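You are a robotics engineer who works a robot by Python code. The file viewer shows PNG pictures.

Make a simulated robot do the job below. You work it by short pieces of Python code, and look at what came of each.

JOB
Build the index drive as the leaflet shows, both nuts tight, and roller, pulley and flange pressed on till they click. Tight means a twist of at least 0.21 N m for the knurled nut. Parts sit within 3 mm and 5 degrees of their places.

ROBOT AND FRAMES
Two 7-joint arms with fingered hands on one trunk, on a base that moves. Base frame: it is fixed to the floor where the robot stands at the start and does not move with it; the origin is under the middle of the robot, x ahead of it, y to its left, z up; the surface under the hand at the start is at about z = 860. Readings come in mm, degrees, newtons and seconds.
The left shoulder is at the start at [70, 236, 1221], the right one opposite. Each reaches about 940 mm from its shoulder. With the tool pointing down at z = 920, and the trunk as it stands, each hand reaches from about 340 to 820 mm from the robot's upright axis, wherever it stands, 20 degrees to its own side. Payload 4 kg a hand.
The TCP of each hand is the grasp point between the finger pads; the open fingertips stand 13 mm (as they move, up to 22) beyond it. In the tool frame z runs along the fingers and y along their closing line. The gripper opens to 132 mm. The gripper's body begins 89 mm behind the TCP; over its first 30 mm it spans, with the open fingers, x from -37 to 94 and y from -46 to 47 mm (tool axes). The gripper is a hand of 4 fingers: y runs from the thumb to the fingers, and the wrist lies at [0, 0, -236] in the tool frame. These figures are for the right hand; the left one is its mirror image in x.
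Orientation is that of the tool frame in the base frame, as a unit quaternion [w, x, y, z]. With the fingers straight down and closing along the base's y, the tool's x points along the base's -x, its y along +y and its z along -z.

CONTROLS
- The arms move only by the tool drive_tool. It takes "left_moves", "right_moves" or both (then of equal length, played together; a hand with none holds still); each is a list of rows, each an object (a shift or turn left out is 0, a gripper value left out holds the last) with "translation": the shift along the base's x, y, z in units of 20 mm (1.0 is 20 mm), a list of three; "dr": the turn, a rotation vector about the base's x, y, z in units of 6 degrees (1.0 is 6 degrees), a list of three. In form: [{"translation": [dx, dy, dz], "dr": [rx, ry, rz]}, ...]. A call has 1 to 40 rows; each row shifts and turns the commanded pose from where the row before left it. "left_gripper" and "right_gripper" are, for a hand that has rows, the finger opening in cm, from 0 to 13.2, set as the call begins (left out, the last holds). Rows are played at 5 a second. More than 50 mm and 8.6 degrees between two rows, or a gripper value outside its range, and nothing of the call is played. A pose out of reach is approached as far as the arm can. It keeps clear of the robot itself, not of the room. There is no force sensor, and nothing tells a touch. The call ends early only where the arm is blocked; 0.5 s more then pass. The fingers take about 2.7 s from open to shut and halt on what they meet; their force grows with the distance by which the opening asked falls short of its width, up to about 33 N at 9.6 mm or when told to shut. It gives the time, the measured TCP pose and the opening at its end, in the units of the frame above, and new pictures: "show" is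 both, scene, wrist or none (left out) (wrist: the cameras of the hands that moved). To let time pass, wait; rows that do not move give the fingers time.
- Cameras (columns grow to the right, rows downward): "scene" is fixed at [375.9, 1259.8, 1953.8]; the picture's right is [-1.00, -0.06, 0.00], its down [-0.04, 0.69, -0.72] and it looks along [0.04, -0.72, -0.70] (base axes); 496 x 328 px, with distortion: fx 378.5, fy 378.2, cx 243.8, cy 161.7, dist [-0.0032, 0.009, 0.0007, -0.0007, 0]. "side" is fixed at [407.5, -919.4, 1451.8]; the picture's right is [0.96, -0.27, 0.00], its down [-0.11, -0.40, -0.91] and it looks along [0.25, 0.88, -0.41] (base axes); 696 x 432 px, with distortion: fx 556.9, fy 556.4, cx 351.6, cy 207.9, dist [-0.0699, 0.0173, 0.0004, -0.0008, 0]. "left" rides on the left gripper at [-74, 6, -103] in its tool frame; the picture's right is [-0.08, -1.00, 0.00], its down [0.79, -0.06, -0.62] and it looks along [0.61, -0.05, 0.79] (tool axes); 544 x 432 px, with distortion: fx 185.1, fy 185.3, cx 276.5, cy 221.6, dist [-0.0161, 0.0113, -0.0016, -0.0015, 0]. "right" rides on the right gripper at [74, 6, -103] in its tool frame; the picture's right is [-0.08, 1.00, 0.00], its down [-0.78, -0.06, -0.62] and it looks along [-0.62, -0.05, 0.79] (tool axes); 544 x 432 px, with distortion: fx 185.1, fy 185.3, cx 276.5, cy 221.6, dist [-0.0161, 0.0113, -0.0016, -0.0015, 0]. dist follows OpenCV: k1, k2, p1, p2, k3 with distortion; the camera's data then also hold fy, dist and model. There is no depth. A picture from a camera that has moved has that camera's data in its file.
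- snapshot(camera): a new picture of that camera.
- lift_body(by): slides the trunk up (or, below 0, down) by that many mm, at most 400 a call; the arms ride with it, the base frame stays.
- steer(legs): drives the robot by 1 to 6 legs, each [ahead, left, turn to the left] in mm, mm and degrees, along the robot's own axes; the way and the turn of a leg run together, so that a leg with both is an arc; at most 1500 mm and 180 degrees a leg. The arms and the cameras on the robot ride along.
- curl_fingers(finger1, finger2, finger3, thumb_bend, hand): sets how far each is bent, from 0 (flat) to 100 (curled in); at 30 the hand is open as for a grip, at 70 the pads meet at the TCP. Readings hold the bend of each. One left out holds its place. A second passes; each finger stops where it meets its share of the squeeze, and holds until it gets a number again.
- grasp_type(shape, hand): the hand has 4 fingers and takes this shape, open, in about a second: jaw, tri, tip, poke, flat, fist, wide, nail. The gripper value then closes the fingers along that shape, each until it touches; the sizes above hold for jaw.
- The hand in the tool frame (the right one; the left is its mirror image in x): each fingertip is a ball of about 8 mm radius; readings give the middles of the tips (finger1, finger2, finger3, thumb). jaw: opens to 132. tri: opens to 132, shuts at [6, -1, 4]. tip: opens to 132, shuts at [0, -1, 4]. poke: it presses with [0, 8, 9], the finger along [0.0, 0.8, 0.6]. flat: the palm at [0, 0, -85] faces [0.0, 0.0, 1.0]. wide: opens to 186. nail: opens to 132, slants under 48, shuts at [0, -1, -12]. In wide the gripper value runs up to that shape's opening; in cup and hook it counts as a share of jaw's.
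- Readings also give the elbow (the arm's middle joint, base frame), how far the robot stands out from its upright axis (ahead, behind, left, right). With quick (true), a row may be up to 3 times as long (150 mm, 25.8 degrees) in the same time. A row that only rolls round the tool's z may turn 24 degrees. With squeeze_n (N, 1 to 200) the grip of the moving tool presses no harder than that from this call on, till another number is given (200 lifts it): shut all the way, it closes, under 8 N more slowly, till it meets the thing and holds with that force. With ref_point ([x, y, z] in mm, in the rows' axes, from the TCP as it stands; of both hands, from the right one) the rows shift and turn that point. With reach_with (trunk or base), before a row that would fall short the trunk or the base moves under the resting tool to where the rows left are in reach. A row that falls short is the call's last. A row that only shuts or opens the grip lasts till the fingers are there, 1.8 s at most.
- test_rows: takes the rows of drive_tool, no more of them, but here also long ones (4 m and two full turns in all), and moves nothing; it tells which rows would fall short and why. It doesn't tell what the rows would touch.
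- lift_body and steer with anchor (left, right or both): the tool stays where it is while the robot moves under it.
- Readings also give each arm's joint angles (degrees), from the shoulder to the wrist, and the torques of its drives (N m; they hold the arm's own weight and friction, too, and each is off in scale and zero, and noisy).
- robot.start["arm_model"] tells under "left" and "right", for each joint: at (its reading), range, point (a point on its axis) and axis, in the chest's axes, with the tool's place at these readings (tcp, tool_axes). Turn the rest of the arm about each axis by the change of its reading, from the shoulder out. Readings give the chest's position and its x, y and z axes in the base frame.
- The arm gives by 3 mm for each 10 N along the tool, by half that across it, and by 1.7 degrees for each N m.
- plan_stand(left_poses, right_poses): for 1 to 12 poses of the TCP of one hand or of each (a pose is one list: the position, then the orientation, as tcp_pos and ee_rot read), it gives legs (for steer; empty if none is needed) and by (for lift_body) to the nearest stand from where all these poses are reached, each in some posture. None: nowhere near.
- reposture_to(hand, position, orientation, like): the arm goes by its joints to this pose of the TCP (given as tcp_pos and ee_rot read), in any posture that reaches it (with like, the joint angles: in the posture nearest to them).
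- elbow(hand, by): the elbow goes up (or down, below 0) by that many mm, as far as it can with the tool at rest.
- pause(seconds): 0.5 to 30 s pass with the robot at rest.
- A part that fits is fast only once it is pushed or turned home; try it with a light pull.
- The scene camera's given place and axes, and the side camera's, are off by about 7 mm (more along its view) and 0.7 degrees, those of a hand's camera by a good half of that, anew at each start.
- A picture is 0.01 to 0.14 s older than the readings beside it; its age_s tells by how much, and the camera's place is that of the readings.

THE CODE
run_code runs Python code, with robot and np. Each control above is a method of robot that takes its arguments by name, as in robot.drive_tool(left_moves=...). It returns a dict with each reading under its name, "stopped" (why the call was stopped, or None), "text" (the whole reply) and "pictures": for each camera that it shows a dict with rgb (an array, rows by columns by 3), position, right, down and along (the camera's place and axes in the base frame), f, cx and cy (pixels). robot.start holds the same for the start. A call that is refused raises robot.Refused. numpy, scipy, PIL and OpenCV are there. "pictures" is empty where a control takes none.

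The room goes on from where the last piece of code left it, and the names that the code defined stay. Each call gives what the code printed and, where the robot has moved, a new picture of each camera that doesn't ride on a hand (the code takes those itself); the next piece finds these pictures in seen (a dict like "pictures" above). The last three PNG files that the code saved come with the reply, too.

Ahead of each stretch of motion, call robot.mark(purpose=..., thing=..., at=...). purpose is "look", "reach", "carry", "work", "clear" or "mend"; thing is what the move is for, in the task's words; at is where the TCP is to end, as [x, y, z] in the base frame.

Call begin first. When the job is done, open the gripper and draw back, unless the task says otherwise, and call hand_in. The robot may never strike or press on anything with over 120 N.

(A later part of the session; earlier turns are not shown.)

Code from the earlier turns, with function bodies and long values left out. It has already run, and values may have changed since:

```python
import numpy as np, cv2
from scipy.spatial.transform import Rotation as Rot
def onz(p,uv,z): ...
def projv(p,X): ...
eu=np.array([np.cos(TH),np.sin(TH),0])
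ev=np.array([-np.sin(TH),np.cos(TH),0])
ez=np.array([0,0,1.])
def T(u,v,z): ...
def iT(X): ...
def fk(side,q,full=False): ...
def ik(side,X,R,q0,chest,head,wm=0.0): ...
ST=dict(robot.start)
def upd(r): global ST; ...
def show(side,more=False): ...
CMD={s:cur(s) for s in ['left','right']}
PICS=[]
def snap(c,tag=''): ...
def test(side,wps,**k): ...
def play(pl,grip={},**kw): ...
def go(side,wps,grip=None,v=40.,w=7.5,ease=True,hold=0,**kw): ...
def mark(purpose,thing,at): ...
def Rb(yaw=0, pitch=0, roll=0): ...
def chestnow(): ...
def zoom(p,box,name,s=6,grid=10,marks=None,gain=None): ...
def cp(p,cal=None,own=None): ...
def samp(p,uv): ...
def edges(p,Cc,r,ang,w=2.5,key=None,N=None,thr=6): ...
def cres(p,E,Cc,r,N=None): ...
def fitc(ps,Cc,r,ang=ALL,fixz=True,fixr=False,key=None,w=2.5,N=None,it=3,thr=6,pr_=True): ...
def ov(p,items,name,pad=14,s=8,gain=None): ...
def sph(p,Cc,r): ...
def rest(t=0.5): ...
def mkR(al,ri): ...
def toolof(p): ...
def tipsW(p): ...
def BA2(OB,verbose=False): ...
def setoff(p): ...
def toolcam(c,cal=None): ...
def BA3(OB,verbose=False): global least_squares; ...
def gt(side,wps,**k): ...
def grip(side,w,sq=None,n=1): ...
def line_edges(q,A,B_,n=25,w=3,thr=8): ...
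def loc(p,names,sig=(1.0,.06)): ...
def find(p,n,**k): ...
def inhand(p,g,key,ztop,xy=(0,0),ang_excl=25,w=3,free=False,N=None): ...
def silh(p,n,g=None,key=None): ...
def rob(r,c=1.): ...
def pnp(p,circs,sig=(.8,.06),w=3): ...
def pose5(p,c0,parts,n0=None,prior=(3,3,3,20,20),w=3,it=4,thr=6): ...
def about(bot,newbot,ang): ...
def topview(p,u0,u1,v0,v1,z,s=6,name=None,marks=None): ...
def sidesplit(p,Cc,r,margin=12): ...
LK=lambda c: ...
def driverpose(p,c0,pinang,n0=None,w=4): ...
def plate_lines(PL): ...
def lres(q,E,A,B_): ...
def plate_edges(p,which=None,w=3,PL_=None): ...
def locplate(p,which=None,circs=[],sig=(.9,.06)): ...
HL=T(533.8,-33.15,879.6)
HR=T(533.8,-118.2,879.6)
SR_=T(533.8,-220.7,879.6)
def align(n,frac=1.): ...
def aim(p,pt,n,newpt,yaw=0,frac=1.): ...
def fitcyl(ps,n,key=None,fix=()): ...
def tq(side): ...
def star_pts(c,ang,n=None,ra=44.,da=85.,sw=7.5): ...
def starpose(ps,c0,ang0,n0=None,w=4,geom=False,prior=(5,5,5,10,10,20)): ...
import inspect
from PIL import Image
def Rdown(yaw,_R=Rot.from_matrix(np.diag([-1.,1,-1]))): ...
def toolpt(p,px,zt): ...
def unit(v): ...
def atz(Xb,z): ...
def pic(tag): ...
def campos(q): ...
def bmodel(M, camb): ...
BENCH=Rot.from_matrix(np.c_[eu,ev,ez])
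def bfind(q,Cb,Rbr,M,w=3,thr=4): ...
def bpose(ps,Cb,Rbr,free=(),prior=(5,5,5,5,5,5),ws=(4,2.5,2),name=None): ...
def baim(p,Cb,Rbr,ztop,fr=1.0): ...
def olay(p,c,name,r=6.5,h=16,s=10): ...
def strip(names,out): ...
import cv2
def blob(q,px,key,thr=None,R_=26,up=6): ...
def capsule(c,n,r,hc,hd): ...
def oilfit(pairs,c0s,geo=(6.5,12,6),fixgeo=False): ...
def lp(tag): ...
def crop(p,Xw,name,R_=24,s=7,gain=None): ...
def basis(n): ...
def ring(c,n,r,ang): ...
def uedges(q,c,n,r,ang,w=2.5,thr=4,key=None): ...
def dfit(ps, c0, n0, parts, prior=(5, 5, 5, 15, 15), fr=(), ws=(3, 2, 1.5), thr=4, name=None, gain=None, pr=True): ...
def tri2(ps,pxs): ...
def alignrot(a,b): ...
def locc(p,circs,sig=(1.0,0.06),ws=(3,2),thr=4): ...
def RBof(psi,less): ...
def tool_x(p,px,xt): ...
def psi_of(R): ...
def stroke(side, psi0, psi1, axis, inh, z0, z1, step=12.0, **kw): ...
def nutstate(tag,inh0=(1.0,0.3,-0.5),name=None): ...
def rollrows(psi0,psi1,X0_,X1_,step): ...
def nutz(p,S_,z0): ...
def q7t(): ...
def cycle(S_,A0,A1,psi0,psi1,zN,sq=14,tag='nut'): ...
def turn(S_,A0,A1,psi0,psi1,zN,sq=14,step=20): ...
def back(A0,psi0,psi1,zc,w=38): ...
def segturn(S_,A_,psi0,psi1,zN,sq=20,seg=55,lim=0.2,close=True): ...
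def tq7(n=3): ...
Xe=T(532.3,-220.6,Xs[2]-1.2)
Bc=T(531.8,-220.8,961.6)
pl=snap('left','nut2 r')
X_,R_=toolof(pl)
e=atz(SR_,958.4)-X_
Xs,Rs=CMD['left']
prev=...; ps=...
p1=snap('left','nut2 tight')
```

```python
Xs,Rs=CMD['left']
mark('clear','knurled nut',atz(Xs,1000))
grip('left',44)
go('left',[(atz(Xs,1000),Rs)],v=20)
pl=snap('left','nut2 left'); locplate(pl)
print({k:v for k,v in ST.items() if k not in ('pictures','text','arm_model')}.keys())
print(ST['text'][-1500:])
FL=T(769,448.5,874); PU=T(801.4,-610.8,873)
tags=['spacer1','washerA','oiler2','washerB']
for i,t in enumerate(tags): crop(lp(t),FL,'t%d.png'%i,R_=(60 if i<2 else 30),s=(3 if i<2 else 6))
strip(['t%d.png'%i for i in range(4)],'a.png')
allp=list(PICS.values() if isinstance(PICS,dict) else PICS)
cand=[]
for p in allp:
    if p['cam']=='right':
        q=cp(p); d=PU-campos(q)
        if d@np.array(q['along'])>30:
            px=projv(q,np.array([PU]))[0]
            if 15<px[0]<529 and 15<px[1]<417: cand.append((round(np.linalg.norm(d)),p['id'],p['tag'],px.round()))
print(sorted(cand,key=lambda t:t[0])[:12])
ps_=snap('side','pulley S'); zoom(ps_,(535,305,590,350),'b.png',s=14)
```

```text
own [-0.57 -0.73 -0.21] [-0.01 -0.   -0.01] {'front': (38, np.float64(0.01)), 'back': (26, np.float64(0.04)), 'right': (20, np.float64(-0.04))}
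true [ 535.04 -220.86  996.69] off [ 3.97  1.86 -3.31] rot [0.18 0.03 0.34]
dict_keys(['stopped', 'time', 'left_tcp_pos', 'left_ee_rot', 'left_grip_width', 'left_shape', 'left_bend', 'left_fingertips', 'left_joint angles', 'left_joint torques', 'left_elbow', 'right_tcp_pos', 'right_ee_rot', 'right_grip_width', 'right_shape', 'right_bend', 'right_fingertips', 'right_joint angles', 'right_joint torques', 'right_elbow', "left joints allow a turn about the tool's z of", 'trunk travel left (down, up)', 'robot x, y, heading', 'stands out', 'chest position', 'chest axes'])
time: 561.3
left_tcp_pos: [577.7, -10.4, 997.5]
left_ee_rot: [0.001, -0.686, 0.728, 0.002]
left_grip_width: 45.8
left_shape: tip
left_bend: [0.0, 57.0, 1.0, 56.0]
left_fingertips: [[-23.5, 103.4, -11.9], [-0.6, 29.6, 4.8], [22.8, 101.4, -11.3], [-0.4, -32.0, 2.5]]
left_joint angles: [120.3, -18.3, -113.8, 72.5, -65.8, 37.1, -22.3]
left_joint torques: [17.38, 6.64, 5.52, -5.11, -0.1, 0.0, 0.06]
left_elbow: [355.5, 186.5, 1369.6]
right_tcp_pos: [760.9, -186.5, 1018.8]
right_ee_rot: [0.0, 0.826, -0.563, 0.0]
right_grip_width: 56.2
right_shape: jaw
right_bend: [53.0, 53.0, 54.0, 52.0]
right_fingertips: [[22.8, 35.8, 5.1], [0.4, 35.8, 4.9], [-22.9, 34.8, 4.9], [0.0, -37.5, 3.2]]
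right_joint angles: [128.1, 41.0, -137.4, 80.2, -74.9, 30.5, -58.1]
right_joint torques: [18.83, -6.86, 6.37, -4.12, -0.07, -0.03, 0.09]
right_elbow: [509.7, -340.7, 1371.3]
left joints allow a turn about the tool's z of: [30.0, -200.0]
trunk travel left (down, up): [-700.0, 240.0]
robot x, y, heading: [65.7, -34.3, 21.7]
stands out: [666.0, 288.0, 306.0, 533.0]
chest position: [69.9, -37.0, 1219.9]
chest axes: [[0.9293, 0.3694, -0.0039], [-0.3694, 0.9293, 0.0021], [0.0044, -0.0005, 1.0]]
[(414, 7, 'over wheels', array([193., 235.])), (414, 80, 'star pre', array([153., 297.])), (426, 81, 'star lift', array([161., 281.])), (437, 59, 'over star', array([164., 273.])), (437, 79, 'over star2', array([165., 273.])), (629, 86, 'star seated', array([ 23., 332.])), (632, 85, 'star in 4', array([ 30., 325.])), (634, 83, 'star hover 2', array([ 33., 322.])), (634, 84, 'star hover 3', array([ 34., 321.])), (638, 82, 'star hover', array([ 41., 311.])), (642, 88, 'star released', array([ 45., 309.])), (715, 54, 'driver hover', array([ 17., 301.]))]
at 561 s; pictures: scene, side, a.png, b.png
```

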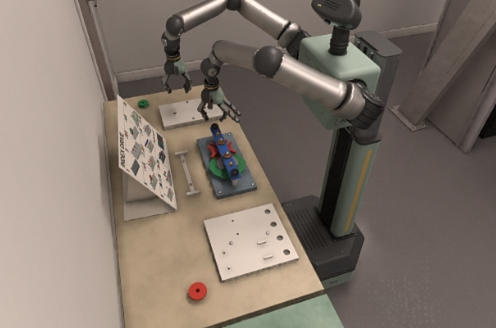

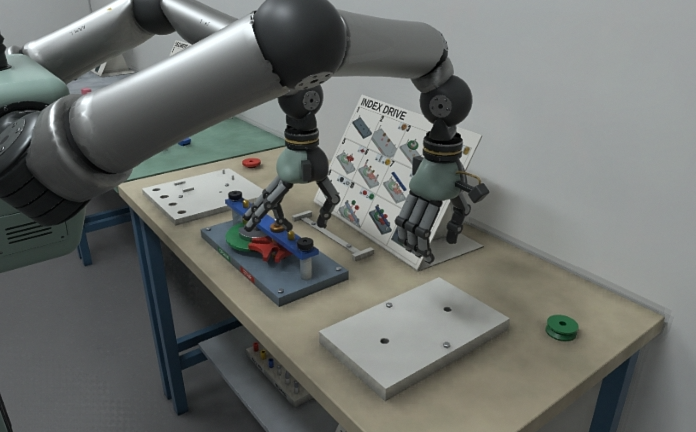

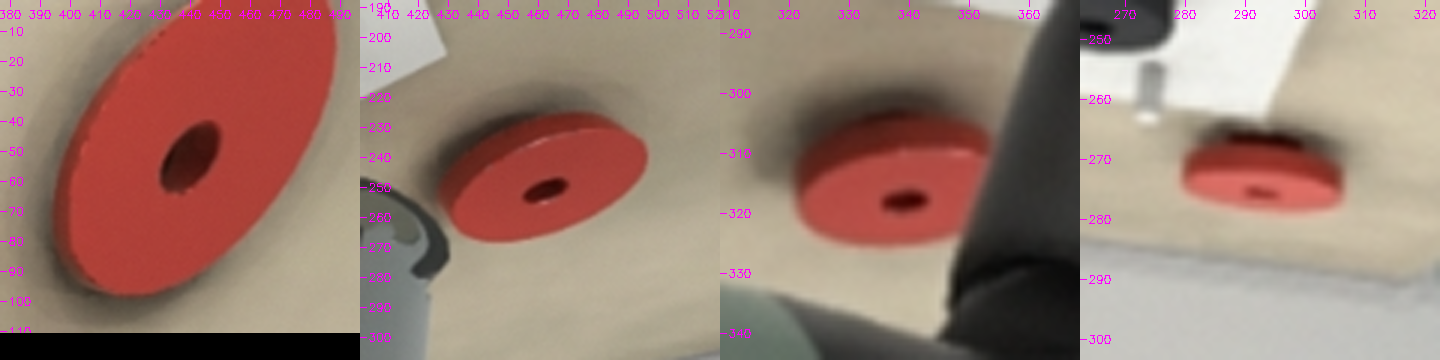

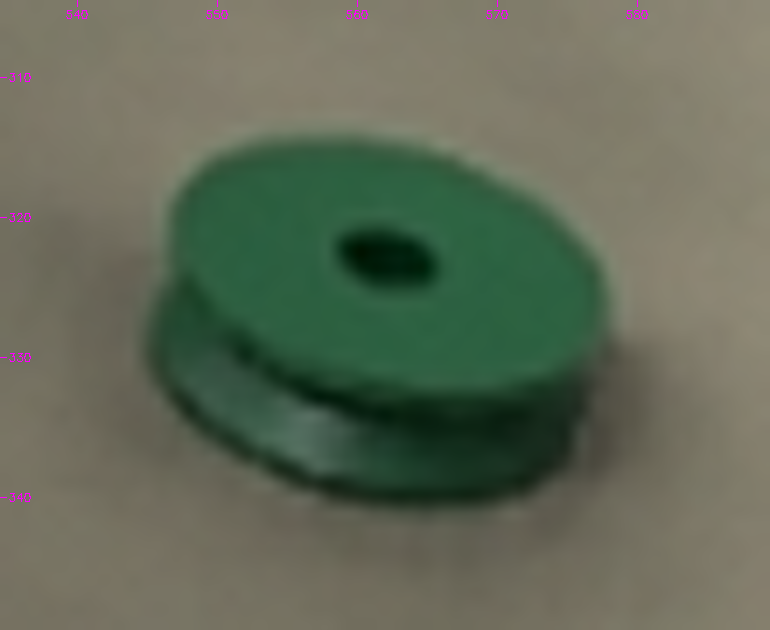

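```python
pF=[lp(t) for t in ['spacer1','washerA','oiler2','washerB','spacer2']]
RK=(-1,1,0)
cF,nF,ppF=dfit(pF,T(769,448.5,877),ez,[[0,27.5,'far',RK],[7,27.5,'near',RK],[0,6.3,'all',(1,0,0)]],prior=(5,5,5,0.1,0.1),fr=[([0,1],1),(1,0),(2,1)],ws=(4,3,2),name='a.png')
byid={p['id']:p for p in allp}
pP=[byid[i] for i in (80,79,86,88)]+[pic('wait'),ps_]
GK=(1,-1,0)
cP,nP,ppP=dfit(pP,T(801.4,-610.8,880),ez,[[0,25,'far',GK],[15,25,'near',GK]],prior=(5,5,5,0.1,0.1),fr=[([0,1],1),(1,0)],ws=(4,3,2),name='b.png')
def pose7(X,R):
    q=R.as_quat(); return [float(v) for v in X]+[float(q[3]),float(q[0]),float(q[1]),float(q[2])]
for k,v in robot.plan_stand(left_poses=[pose7(atz(cF,878),Rb(110)),pose7(atz(HR,965),Rb(90))],right_poses=[pose7(atz(cP,878),Rb(70)),pose7(atz(HL,965),Rb(90))]).items():
    if k in('text','legs','by'): print(k,v)
```

```text
disc [769.15 447.38 877.35] n [-0.  0.  1.] tilt 0.1 [25, 19, 60, 31, 23, 60, 22, 23, 60, 31, 23, 60, 32, 22, 60] med 0.24 sd [0.05 0.03 0.06 0.11 0.12] [(0, np.float64(27.59)), (np.float64(8.58), np.float64(27.59)), (0, np.float64(6.27))]
disc [ 800.16 -611.07  877.08] n [-0.  0.  1.] tilt 0.1 [17, 7, 10, 0, 26, 23, 31, 23, 2, 14, 32, 24] med 0.25 sd [0.15 0.09 0.12 0.13 0.11] [(0, np.float64(26.08)), (np.float64(16.7), np.float64(26.08))]
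text legs: [[150.0, 75.0, 0.0]]
by: 0.0
legs [[150.0, 75.0, 0.0]]
by 0.0
at 561 s; pictures: scene, side
```

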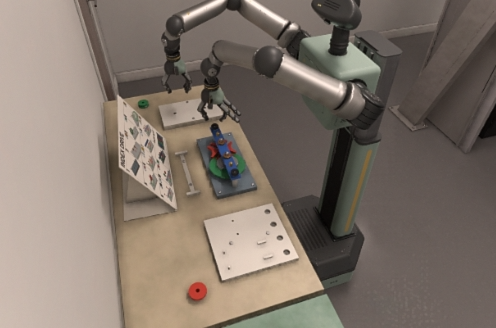

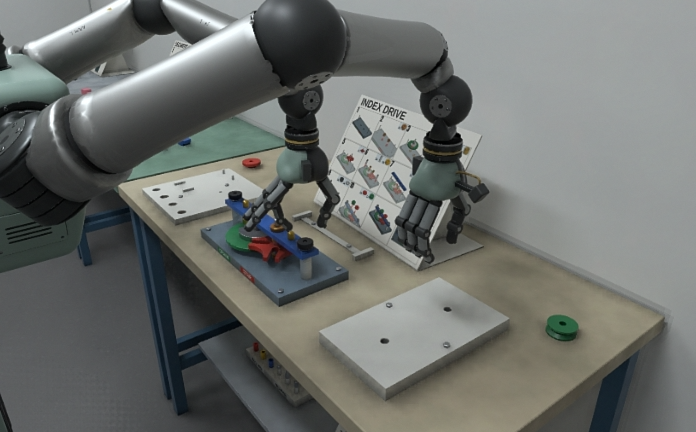

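```python
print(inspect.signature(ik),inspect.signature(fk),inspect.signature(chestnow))
am=robot.start['arm_model']
for s in ('left',):
    for j in (am[s]['joints'] if 'joints' in am[s] else am[s]): print(j if not isinstance(j,str) else (j,am[s][j]))
print(test('left',[(T(700,300,1000),Rb(100)),(atz(cF,920),Rb(110)),(atz(cF,878),Rb(110))]))
print(test('right',[(atz(cP,930),Rb(70)),(atz(cP,878),Rb(70))]))
```

```text
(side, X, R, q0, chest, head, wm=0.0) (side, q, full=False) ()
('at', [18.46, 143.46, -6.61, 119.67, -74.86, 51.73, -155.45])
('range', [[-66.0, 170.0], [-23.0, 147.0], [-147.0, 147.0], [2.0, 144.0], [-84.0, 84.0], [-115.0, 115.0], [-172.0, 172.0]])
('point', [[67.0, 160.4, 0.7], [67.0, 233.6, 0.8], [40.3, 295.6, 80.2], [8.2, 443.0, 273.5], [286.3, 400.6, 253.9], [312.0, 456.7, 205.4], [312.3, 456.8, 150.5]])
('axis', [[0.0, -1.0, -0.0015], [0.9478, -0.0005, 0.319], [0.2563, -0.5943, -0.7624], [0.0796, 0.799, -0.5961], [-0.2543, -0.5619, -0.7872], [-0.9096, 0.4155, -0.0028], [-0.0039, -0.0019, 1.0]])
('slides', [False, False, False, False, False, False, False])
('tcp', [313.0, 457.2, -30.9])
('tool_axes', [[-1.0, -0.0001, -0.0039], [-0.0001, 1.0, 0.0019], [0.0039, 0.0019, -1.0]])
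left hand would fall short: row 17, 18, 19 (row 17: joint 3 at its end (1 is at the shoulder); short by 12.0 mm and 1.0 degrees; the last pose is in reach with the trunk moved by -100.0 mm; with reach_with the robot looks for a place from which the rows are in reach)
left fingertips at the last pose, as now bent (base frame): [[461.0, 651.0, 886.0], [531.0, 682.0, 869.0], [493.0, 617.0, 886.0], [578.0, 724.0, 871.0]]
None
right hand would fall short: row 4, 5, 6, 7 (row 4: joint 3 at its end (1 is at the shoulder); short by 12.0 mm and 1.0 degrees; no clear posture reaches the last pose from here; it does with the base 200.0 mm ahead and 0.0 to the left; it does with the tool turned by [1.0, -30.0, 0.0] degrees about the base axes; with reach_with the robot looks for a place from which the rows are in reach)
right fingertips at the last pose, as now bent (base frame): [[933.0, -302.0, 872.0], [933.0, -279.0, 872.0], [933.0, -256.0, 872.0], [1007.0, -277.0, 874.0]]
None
at 561 s; pictures: scene, side
```

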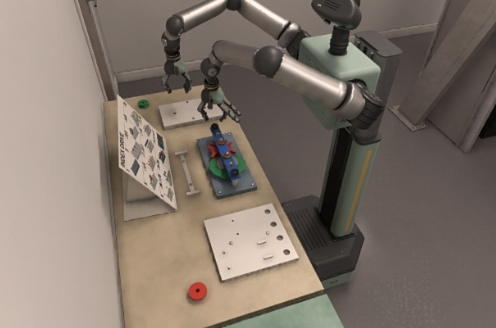

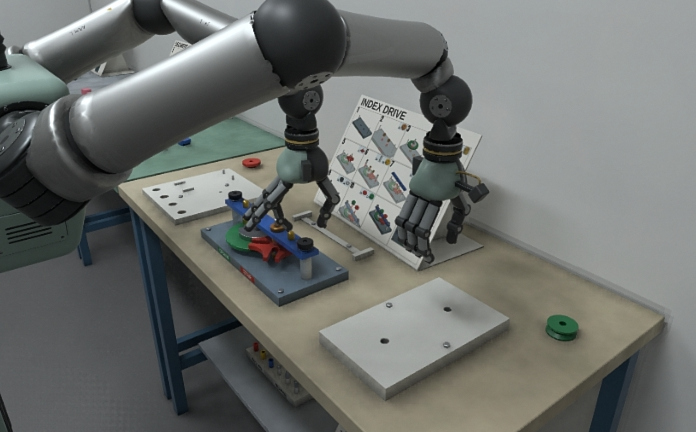

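```python
ch=chestnow(); print(ch)
def qnow(s): return np.array(ST[s+'_joint angles'],float)
r_=ik('left',atz(HR,965),Rb(90),qnow('left'),*ch) if isinstance(ch,tuple) else None
print(r_)
print(fk('left',qnow('left')))
```

```text
(array([  69.9,  -37. , 1219.9]), 21.7)
(array([ 115.65,   -0.58, -112.42,   91.9 ,  -66.37,   25.03,    2.33]), np.float64(7.368605216180492e-05))
(array([ 480.97, -164.58, -219.16]), array([[-0.42, -0.91,  0.  ],
       [-0.91,  0.42,  0.  ],
       [-0.  , -0.  , -1.  ]]))
at 561 s; pictures: none, as the robot has not moved
```

```python
qL0=np.array([118,45,-138,60,-72,30,-50.]); qR0=np.array([125,45,-140,60,-72,30,-50.])
for da,dl_,dz in [(60,0,0),(80,0,0),(100,0,0),(80,0,-60),(80,-40,-60),(90,-40,-40),(90,-50,-80),(70,-60,-100),(100,-40,0),(100,-60,-60)]:
    c_=ch[0]+da*eu+dl_*ev+dz*ez
    qa,ea=ik('left',atz(cF,878),Rb(110),qL0,c_,ch[1]); qb,eb=ik('right',atz(cP,878),Rb(70),qR0,c_,ch[1])
    qc,ec=ik('left',atz(HR,965),Rb(90),qnow('left'),c_,ch[1]); qd,ed=ik('right',atz(HL,965),Rb(90),np.array([117,12,-112,103,-68,22,0.]),c_,ch[1])
    print(da,dl_,dz,'L',qa.round(),round(ea,1),'R',qb.round(),round(eb,1),'| plate',qc.round(),round(ec,1),qd.round(),round(ed,1))
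p=lp('bush4'); print(iT(onz(cp(p),(190,160),20.)), iT(onz(cp(p),(190,160),250.)))
sc=snap('scene','base'); zoom(sc,(250,150,400,300),'a.png',s=6,gain=(0,160))
Image.fromarray(lp('washerB hover')['rgb']).resize((1088,864),Image.LANCZOS).save('b.png')
```

```text
60 0 0 L [  97.   28. -146.   31.  -62.   47.  -59.] 0.0 R [  92.   28. -146.   19.  -62.   50.  -64.] 27.4 | plate [ 117.    1. -109.  104.  -66.   22.   13.] 0.0 [ 115.    7. -107.  108.  -69.   20.   12.] 0.0
80 0 0 L [ 102.   35. -143.   45.  -62.   39.  -55.] 0.0 R [  92.   29. -146.   20.  -64.   50.  -66.] 15.4 | plate [ 117.    1. -108.  108.  -66.   21.   16.] 0.0 [ 116.    7. -107.  112.  -68.   19.   15.] 0.0
100 0 0 L [ 105.   40. -140.   53.  -63.   32.  -54.] 0.0 R [  93.   29. -146.   21.  -66.   51.  -68.] 3.6 | plate [ 117.    1. -106.  111.  -65.   20.   20.] 0.0 [ 115.    7. -104.  116.  -69.   18.   19.] 0.0
80 0 -60 L [ 109.   34. -145.   46.  -67.   42.  -58.] 0.0 R [  99.   29. -146.   22.  -71.   50.  -71.] 18.1 | plate [ 123.    3. -103.  107.  -69.   28.   15.] 0.0 [ 122.    8. -102.  111.  -71.   27.   14.] 0.0
80 -40 -60 L [  99.   30. -146.   23.  -75.   50.  -74.] 1.1 R [  99.   26. -146.   23.  -73.   50.  -69.] 6.2 | plate [ 124.    9. -105.  113.  -68.   27.   14.] 0.0 [ 121.    2. -101.  105.  -71.   27.   15.] 0.0
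90 -40 -40 L [ 105.   35. -146.   39.  -66.   44.  -64.] 0.0 R [ 100.   29. -146.   30.  -69.   48.  -64.] 0.0 | plate [ 122.    9. -106.  115.  -67.   25.   17.] 0.0 [ 119.    2. -102.  108.  -70.   25.   17.] 0.0
90 -50 -80 L [ 102.   31. -146.   24.  -78.   50.  -77.] 0.5 R [ 104.   28. -146.   30.  -74.   48.  -66.] 0.0 | plate [ 126.   12. -103.  115.  -69.   30.   15.] 0.0 [123.   1. -99. 105. -73.  30.  16.] 0.0
70 -60 -100 L [ 103.   31. -146.   23.  -77.   49.  -77.] 17.4 R [ 104.   24. -146.   24.  -77.   50.  -69.] 10.5 | plate [ 128.   13. -104.  112.  -71.   33.   10.] 0.0 [ 125.   -1. -100.   98.  -74.   33.   11.] 0.0
100 -40 0 L [ 103.   39. -144.   44.  -62.   39.  -60.] 0.0 R [ 101.   33. -145.   40.  -61.   42.  -56.] 0.0 | plate [ 119.    8. -108.  117.  -64.   19.   19.] 0.0 [ 113.    1. -102.  109.  -71.   18.   19.] 0.0
100 -60 -60 L [ 105.   36. -146.   35.  -71.   45.  -70.] 0.0 R [ 109.   33. -146.   46.  -66.   42.  -55.] 0.0 | plate [ 125.   13. -104.  119.  -67.   27.   17.] 0.0 [ 121.   -1. -100.  105.  -72.   27.   19.] 0.0
[ 392.86 -145.02   20.  ] [392.91  -6.16 250.  ]
at 561 s; pictures: a.png, b.png
```

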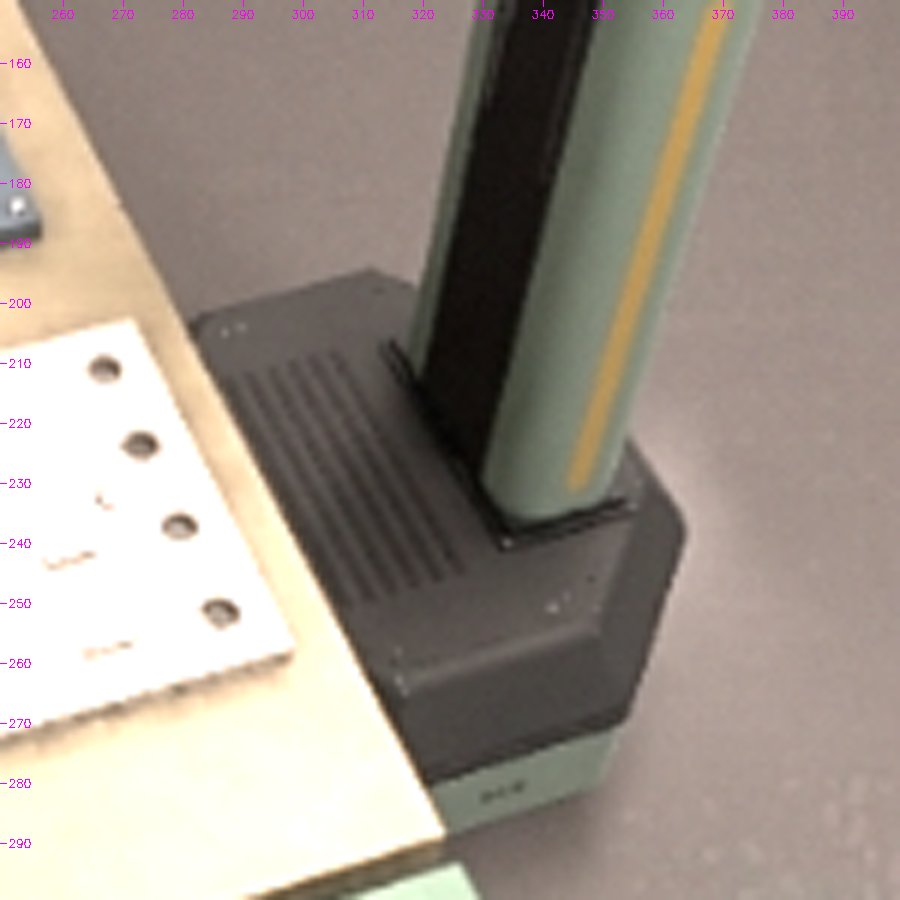

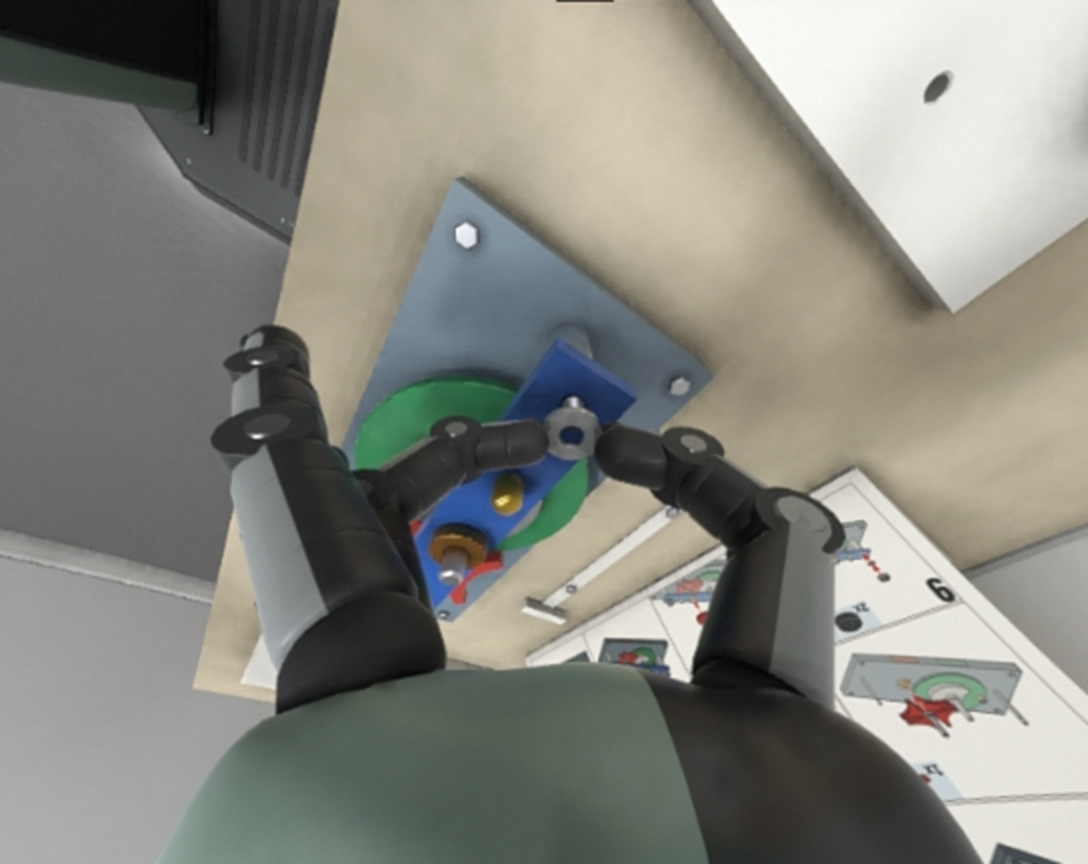

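```python
ps_=snap('side','under'); zoom(ps_,(100,190,400,432),'a.png',s=4,gain=(0,150))
q=cp(ps_)
for nm,px,zs in [('leg foot',(181,412),(0,)),('shelf front a',(187,345),(150,200,250,300)),('shelf front b',(262,425),(150,200,250,300))]:
    print(nm,[iT(onz(q,px,float(z))).round() for z in zs])
q=cp(sc)
print([iT(onz(q,px,z)).round() for px,z in [((282,203),230.),((316,264),230.),((349,255),230.),((351,281),30.),((323,289),30.)]])
p=lp('bush4'); zoom(p,(40,10,230,190),'b.png',s=5,gain=(0,130))
```

```text
leg foot [array([449., 506.,  -0.])]
shelf front a [array([553., 654., 150.]), array([533., 590., 200.]), array([514., 526., 250.]), array([494., 462., 300.])]
shelf front b [array([585., 150., 150.]), array([564., 106., 200.]), array([543.,  61., 250.]), array([522.,  16., 300.])]
[array([ 142., -288.,  230.]), array([131., 146., 230.]), array([-57., 152., 230.]), array([-85., 201.,  30.]), array([ 84., 195.,  30.])]
at 561 s; pictures: a.png, b.png
```

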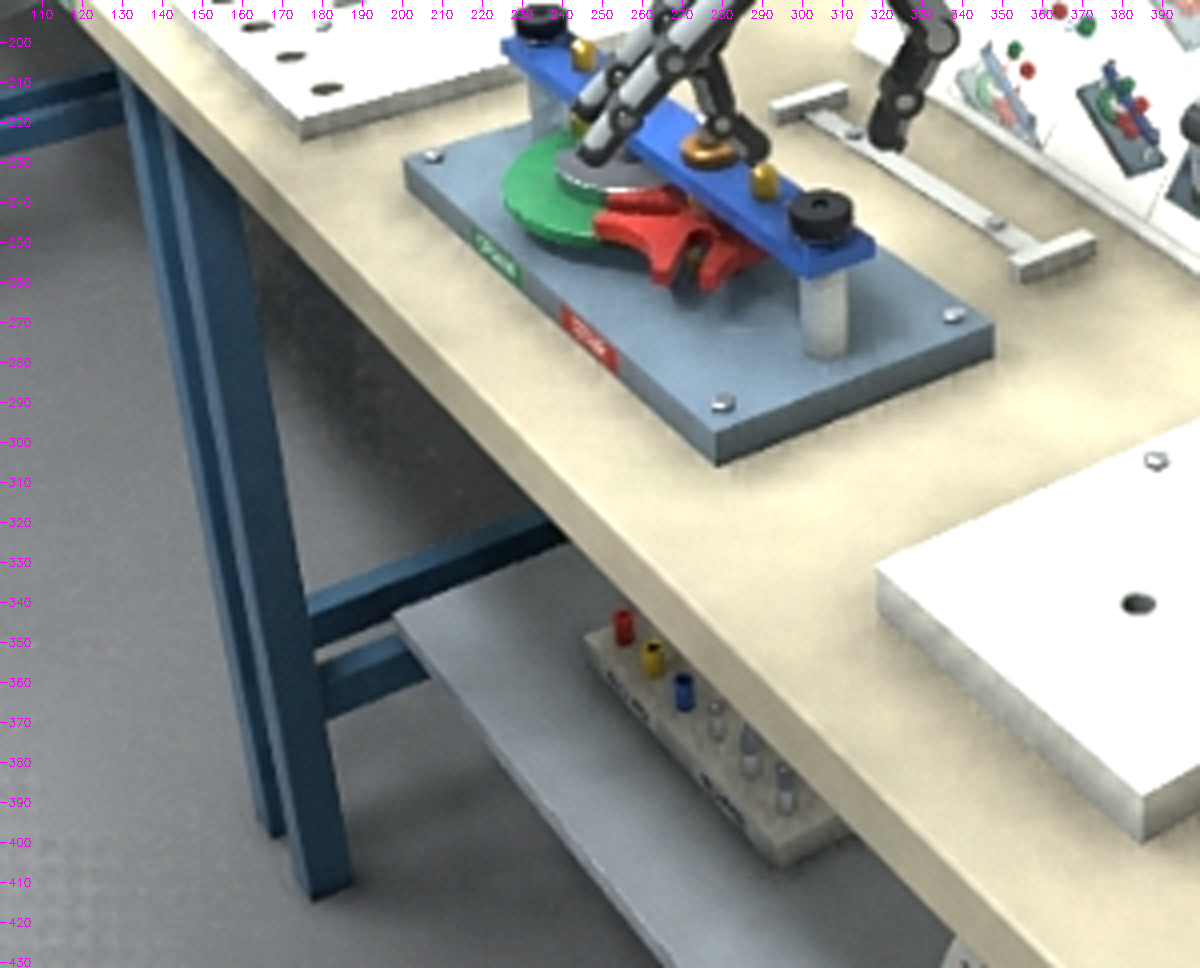

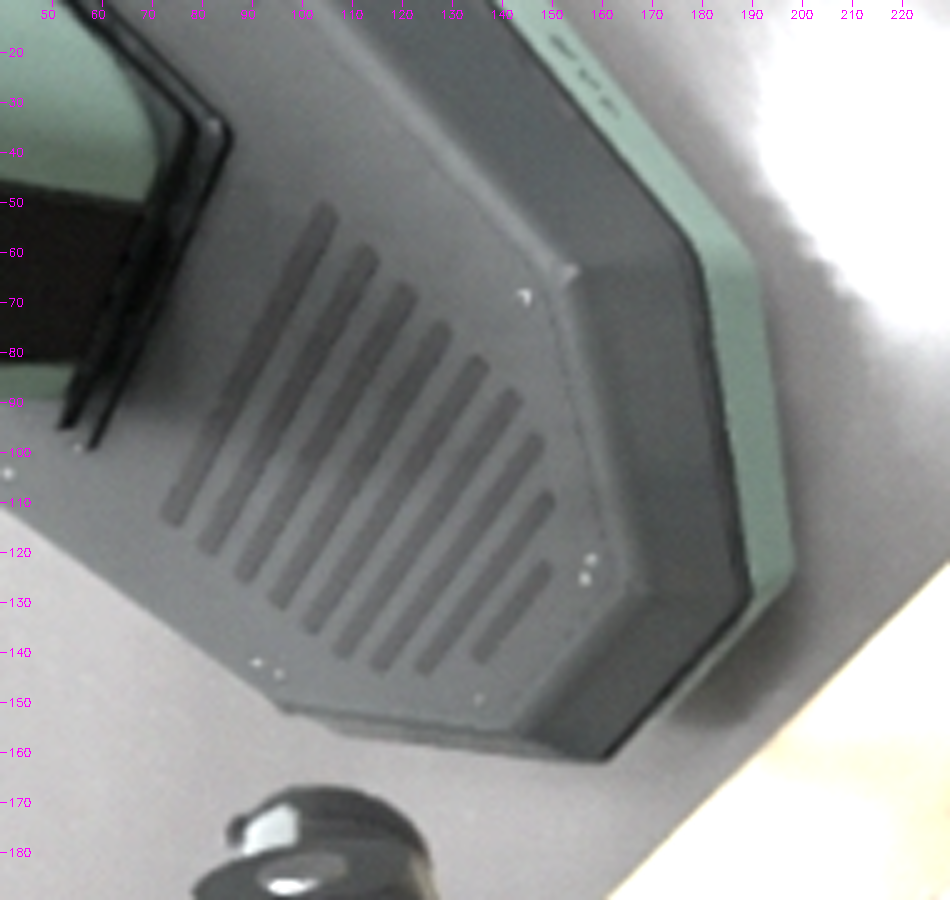

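```python
mark('reach','flange and pulley',atz(cF,878))
r=upd(robot.steer(legs=[[112,-40,0]]))
print(r['stopped'], ST['robot x, y, heading'], ST['chest position'])
def curpose(s):
    q=ST[s+'_ee_rot']; return np.array(ST[s+'_tcp_pos'],float),Rot.from_quat([q[1],q[2],q[3],q[0]])
for s in('left','right'):
    print(s,iT(CMD[s][0]),iT(curpose(s)[0])); CMD[s]=curpose(s); show(s)
pl=snap('left','after step')
ov(pl,[(SR_+79*ez,15),(atz(HR,950),15),(atz(HL,950),15),(T(453.8,-250.7,879.6),1),(T(613.8,-250.7,879.6),1)],'a.png',s=3)
```

```text
None [184.0, -31.8, 21.9] [187.8, -32.1, 1220.8]
left [ 531.07 -222.72 1000.  ] [ 648.72 -256.81  995.9 ]
left uvz [ 648.72 -256.81  995.9 ] rot [65.2   0.08 -0.08] w 45.8 q [112.0, -17.0, -103.2, 68.0, -79.5, 26.7, -30.1] t 564.3
right [ 640. -450. 1020.] [ 753.77 -490.02 1019.4 ]
right uvz [ 753.77 -490.02 1019.4 ] rot [90.11  0.   -0.  ] w 56.2 q [128.0, 41.1, -137.4, 80.4, -74.8, 30.4, -58.0] t 564.3
at 564 s; pictures: scene, side, a.png
```

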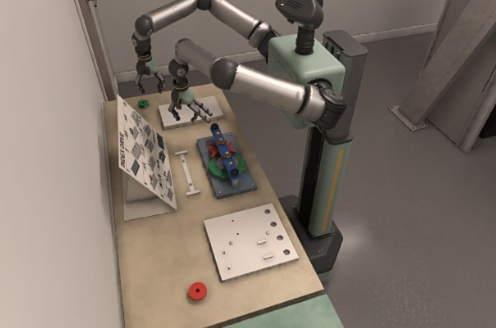

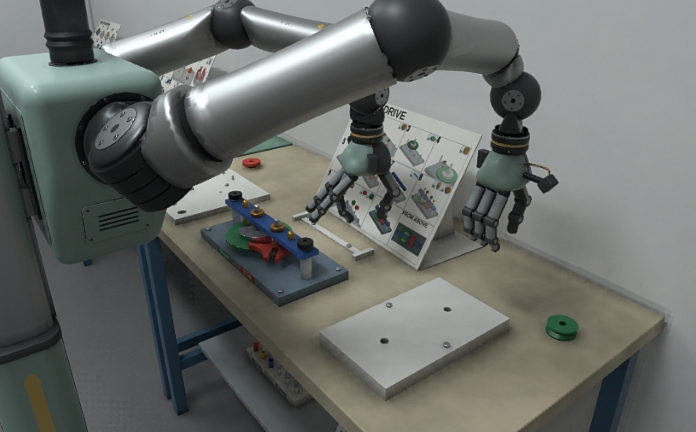

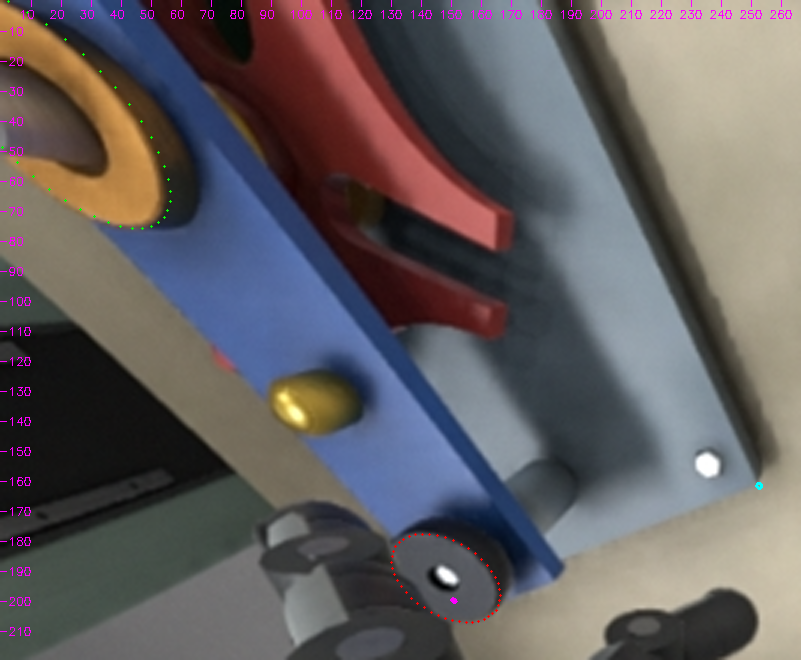

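```python
import inspect
pS=snap('side','s10a'); pL=snap('left','l10a'); pR=snap('right','r10a')
Image.fromarray(cv2.resize(pS['rgb'],None,fx=2,fy=2,interpolation=cv2.INTER_CUBIC)).save('a.png')
Image.fromarray(cv2.resize(pL['rgb'],None,fx=2,fy=2,interpolation=cv2.INTER_CUBIC)).save('b.png')
Image.fromarray(cv2.resize(pR['rgb'],None,fx=2,fy=2,interpolation=cv2.INTER_CUBIC)).save('c.png')
print([ (p['id'],p['tag']) for p in PICS[:30]])
show('left',1);show('right',1)
```

```text
[(0, 'start'), (1, 'start'), (2, 'start'), (3, 'start'), (4, 'after steer'), (5, 'after steer'), (6, 'leaflet'), (7, 'over wheels'), (8, 'over tray'), (9, 'above b1'), (10, 'above b1 rest'), (11, 'b1 877'), (12, 'b1 low'), (13, 'b1 low rest'), (14, 'b1 tip 908'), (15, 'b1 pre'), (16, 'b1 grip'), (17, 'b1 grip2'), (18, 'b1 lifted'), (19, 'b1 yaw90'), (20, 'b1 yaw90 rest'), (21, 'b1 pre2'), (22, 'b1 nailgrip'), (23, 'b1 lifted2'), (24, 'b1 pre3'), (25, 'b1 pre4'), (26, 'b1 pre5'), (27, 'b1 nailgrip2'), (28, 'b1 lift 8'), (29, 'b1 back')]
left uvz [ 648.72 -256.81  995.9 ] rot [65.2   0.08 -0.08] w 45.8 q [112.0, -17.0, -103.2, 68.0, -79.5, 26.7, -30.1] t 564.3
  tips [[-23.2, 102.3, -11.9], [-0.6, 29.6, 4.8], [22.9, 103.1, -12.0], [-0.4, -32.0, 2.5]] bend [0.0, 57.0, 1.0, 56.0] tq [18.47, 5.48, 7.31, -3.47, -0.11, -0.11, 0.09]
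right uvz [ 753.77 -490.02 1019.4 ] rot [90.11  0.   -0.  ] w 56.2 q [128.0, 41.1, -137.4, 80.4, -74.8, 30.4, -58.0] t 564.3
  tips [[22.8, 35.8, 5.1], [0.4, 35.8, 4.9], [-22.9, 34.8, 4.9], [0.0, -37.5, 3.2]] bend [53.0, 53.0, 54.0, 52.0] tq [19.65, -6.45, 6.33, -3.98, -0.18, -0.17, 0.17]
at 564 s; pictures: a.png, b.png, c.png
```

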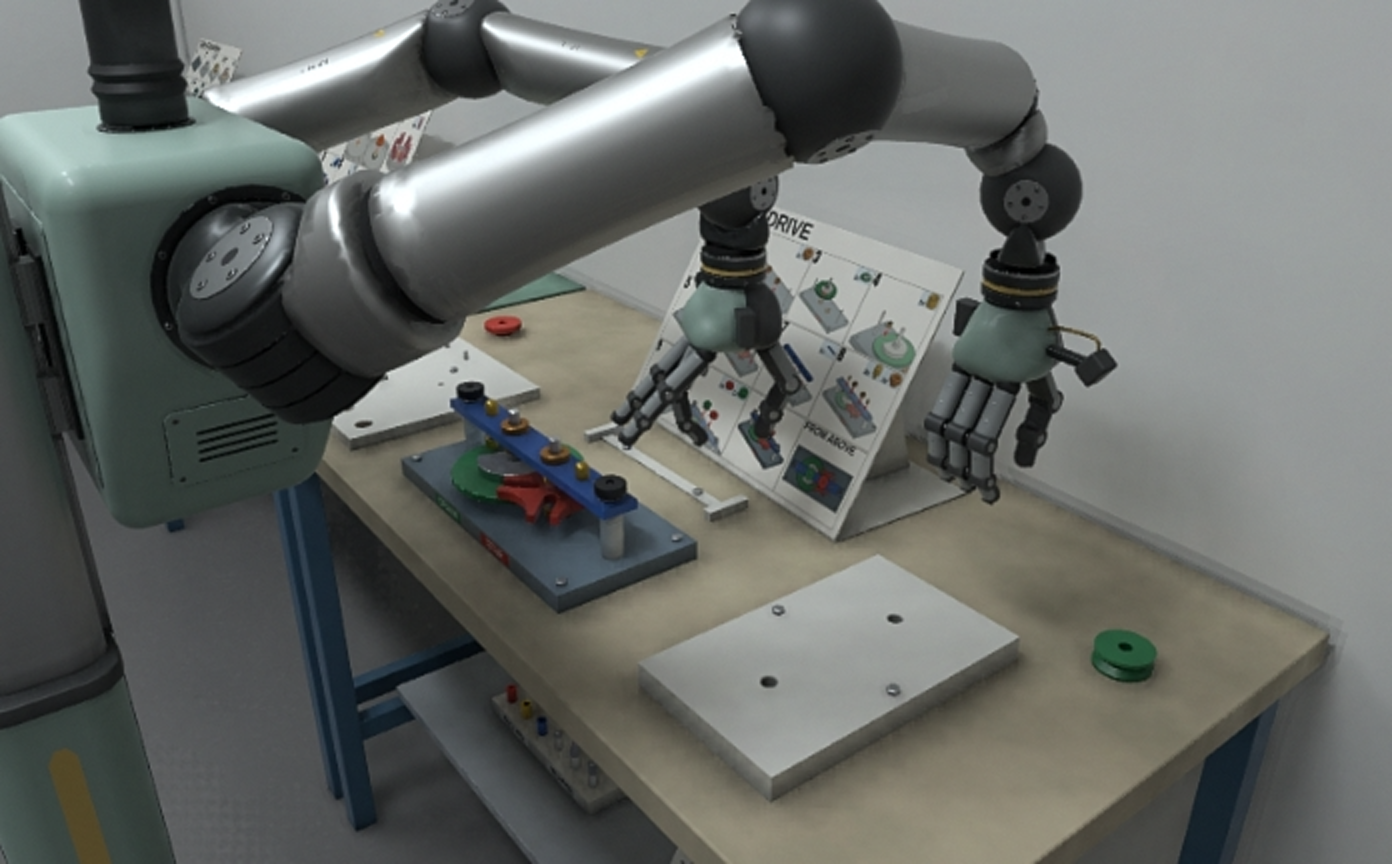

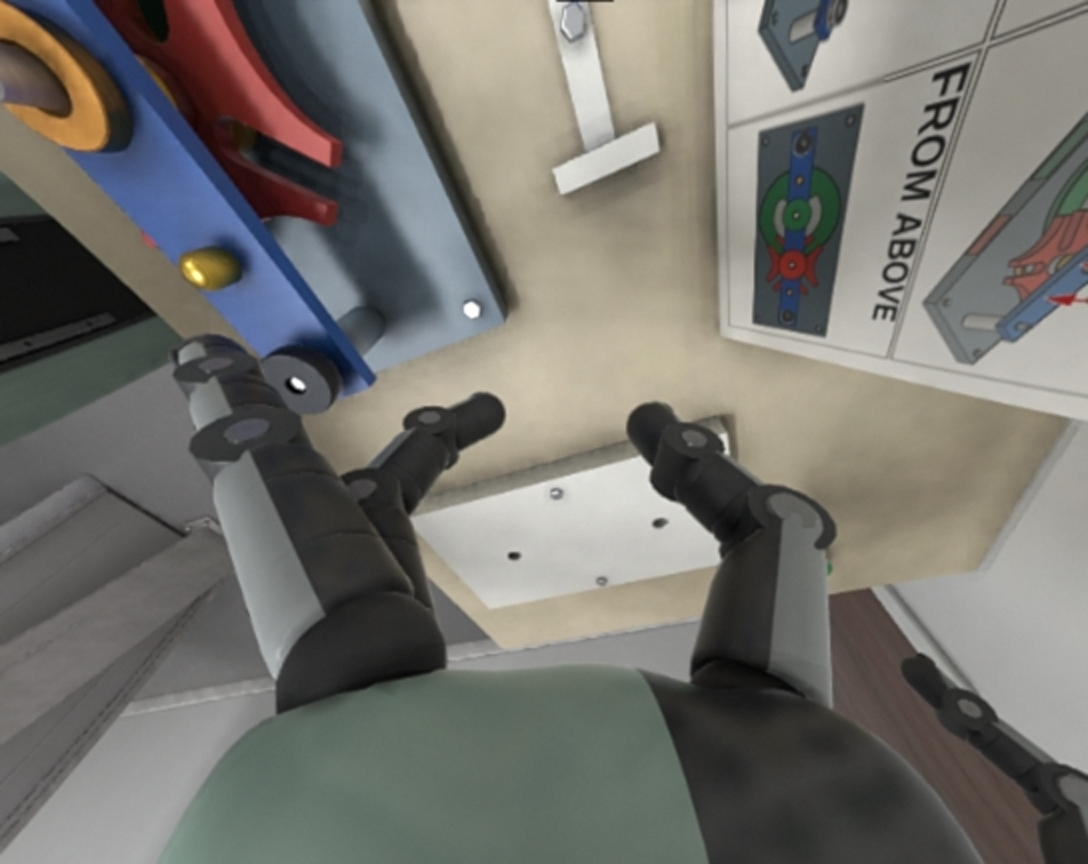

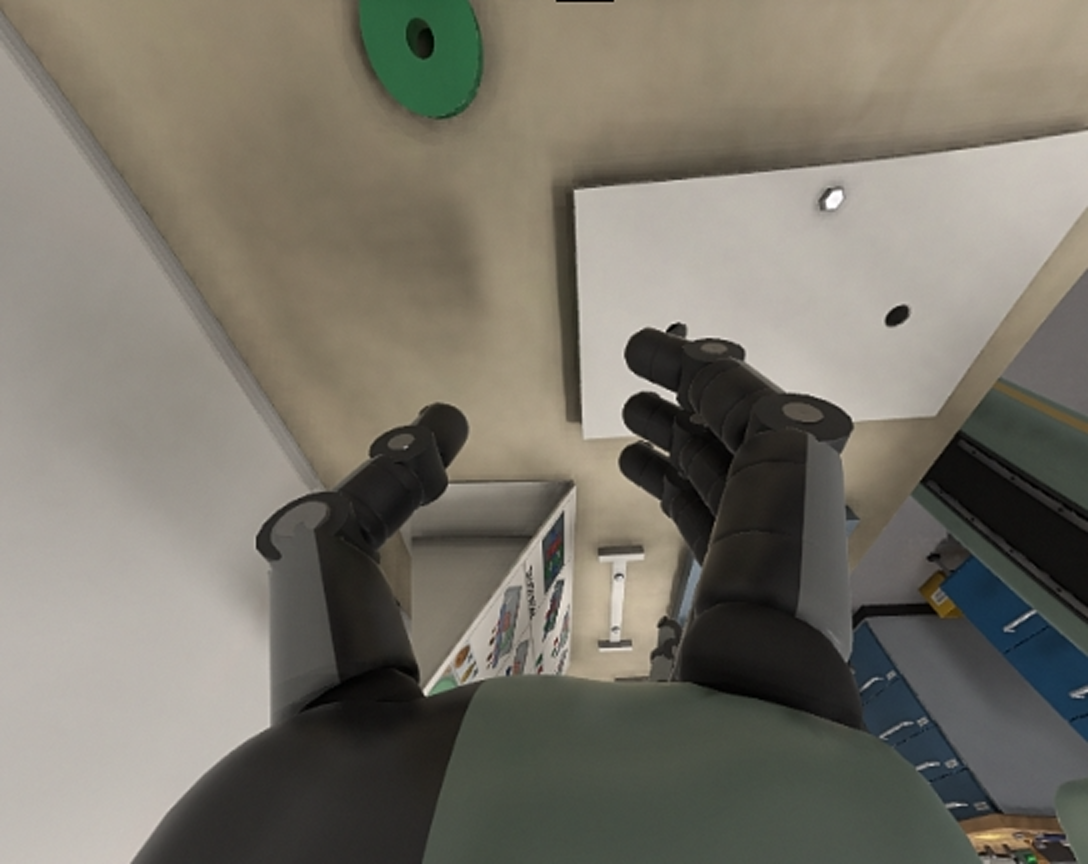

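```python
p=PICS[6]; print(p['cam'],p['rgb'].shape)
Image.fromarray(cv2.resize(p['rgb'],None,fx=2.5,fy=2.5,interpolation=cv2.INTER_CUBIC)).save('a.png')
zoom(pS,(530,300,595,355),'b.png',s=14)
zoom(pS,(230,150,275,180),'c.png',s=20)
print(iT(cF),iT(cP))
```

```text
right (432, 544, 3)
[769.15 447.38 877.35] [ 800.16 -611.07  877.08]
at 564 s; pictures: a.png, b.png, c.png
```

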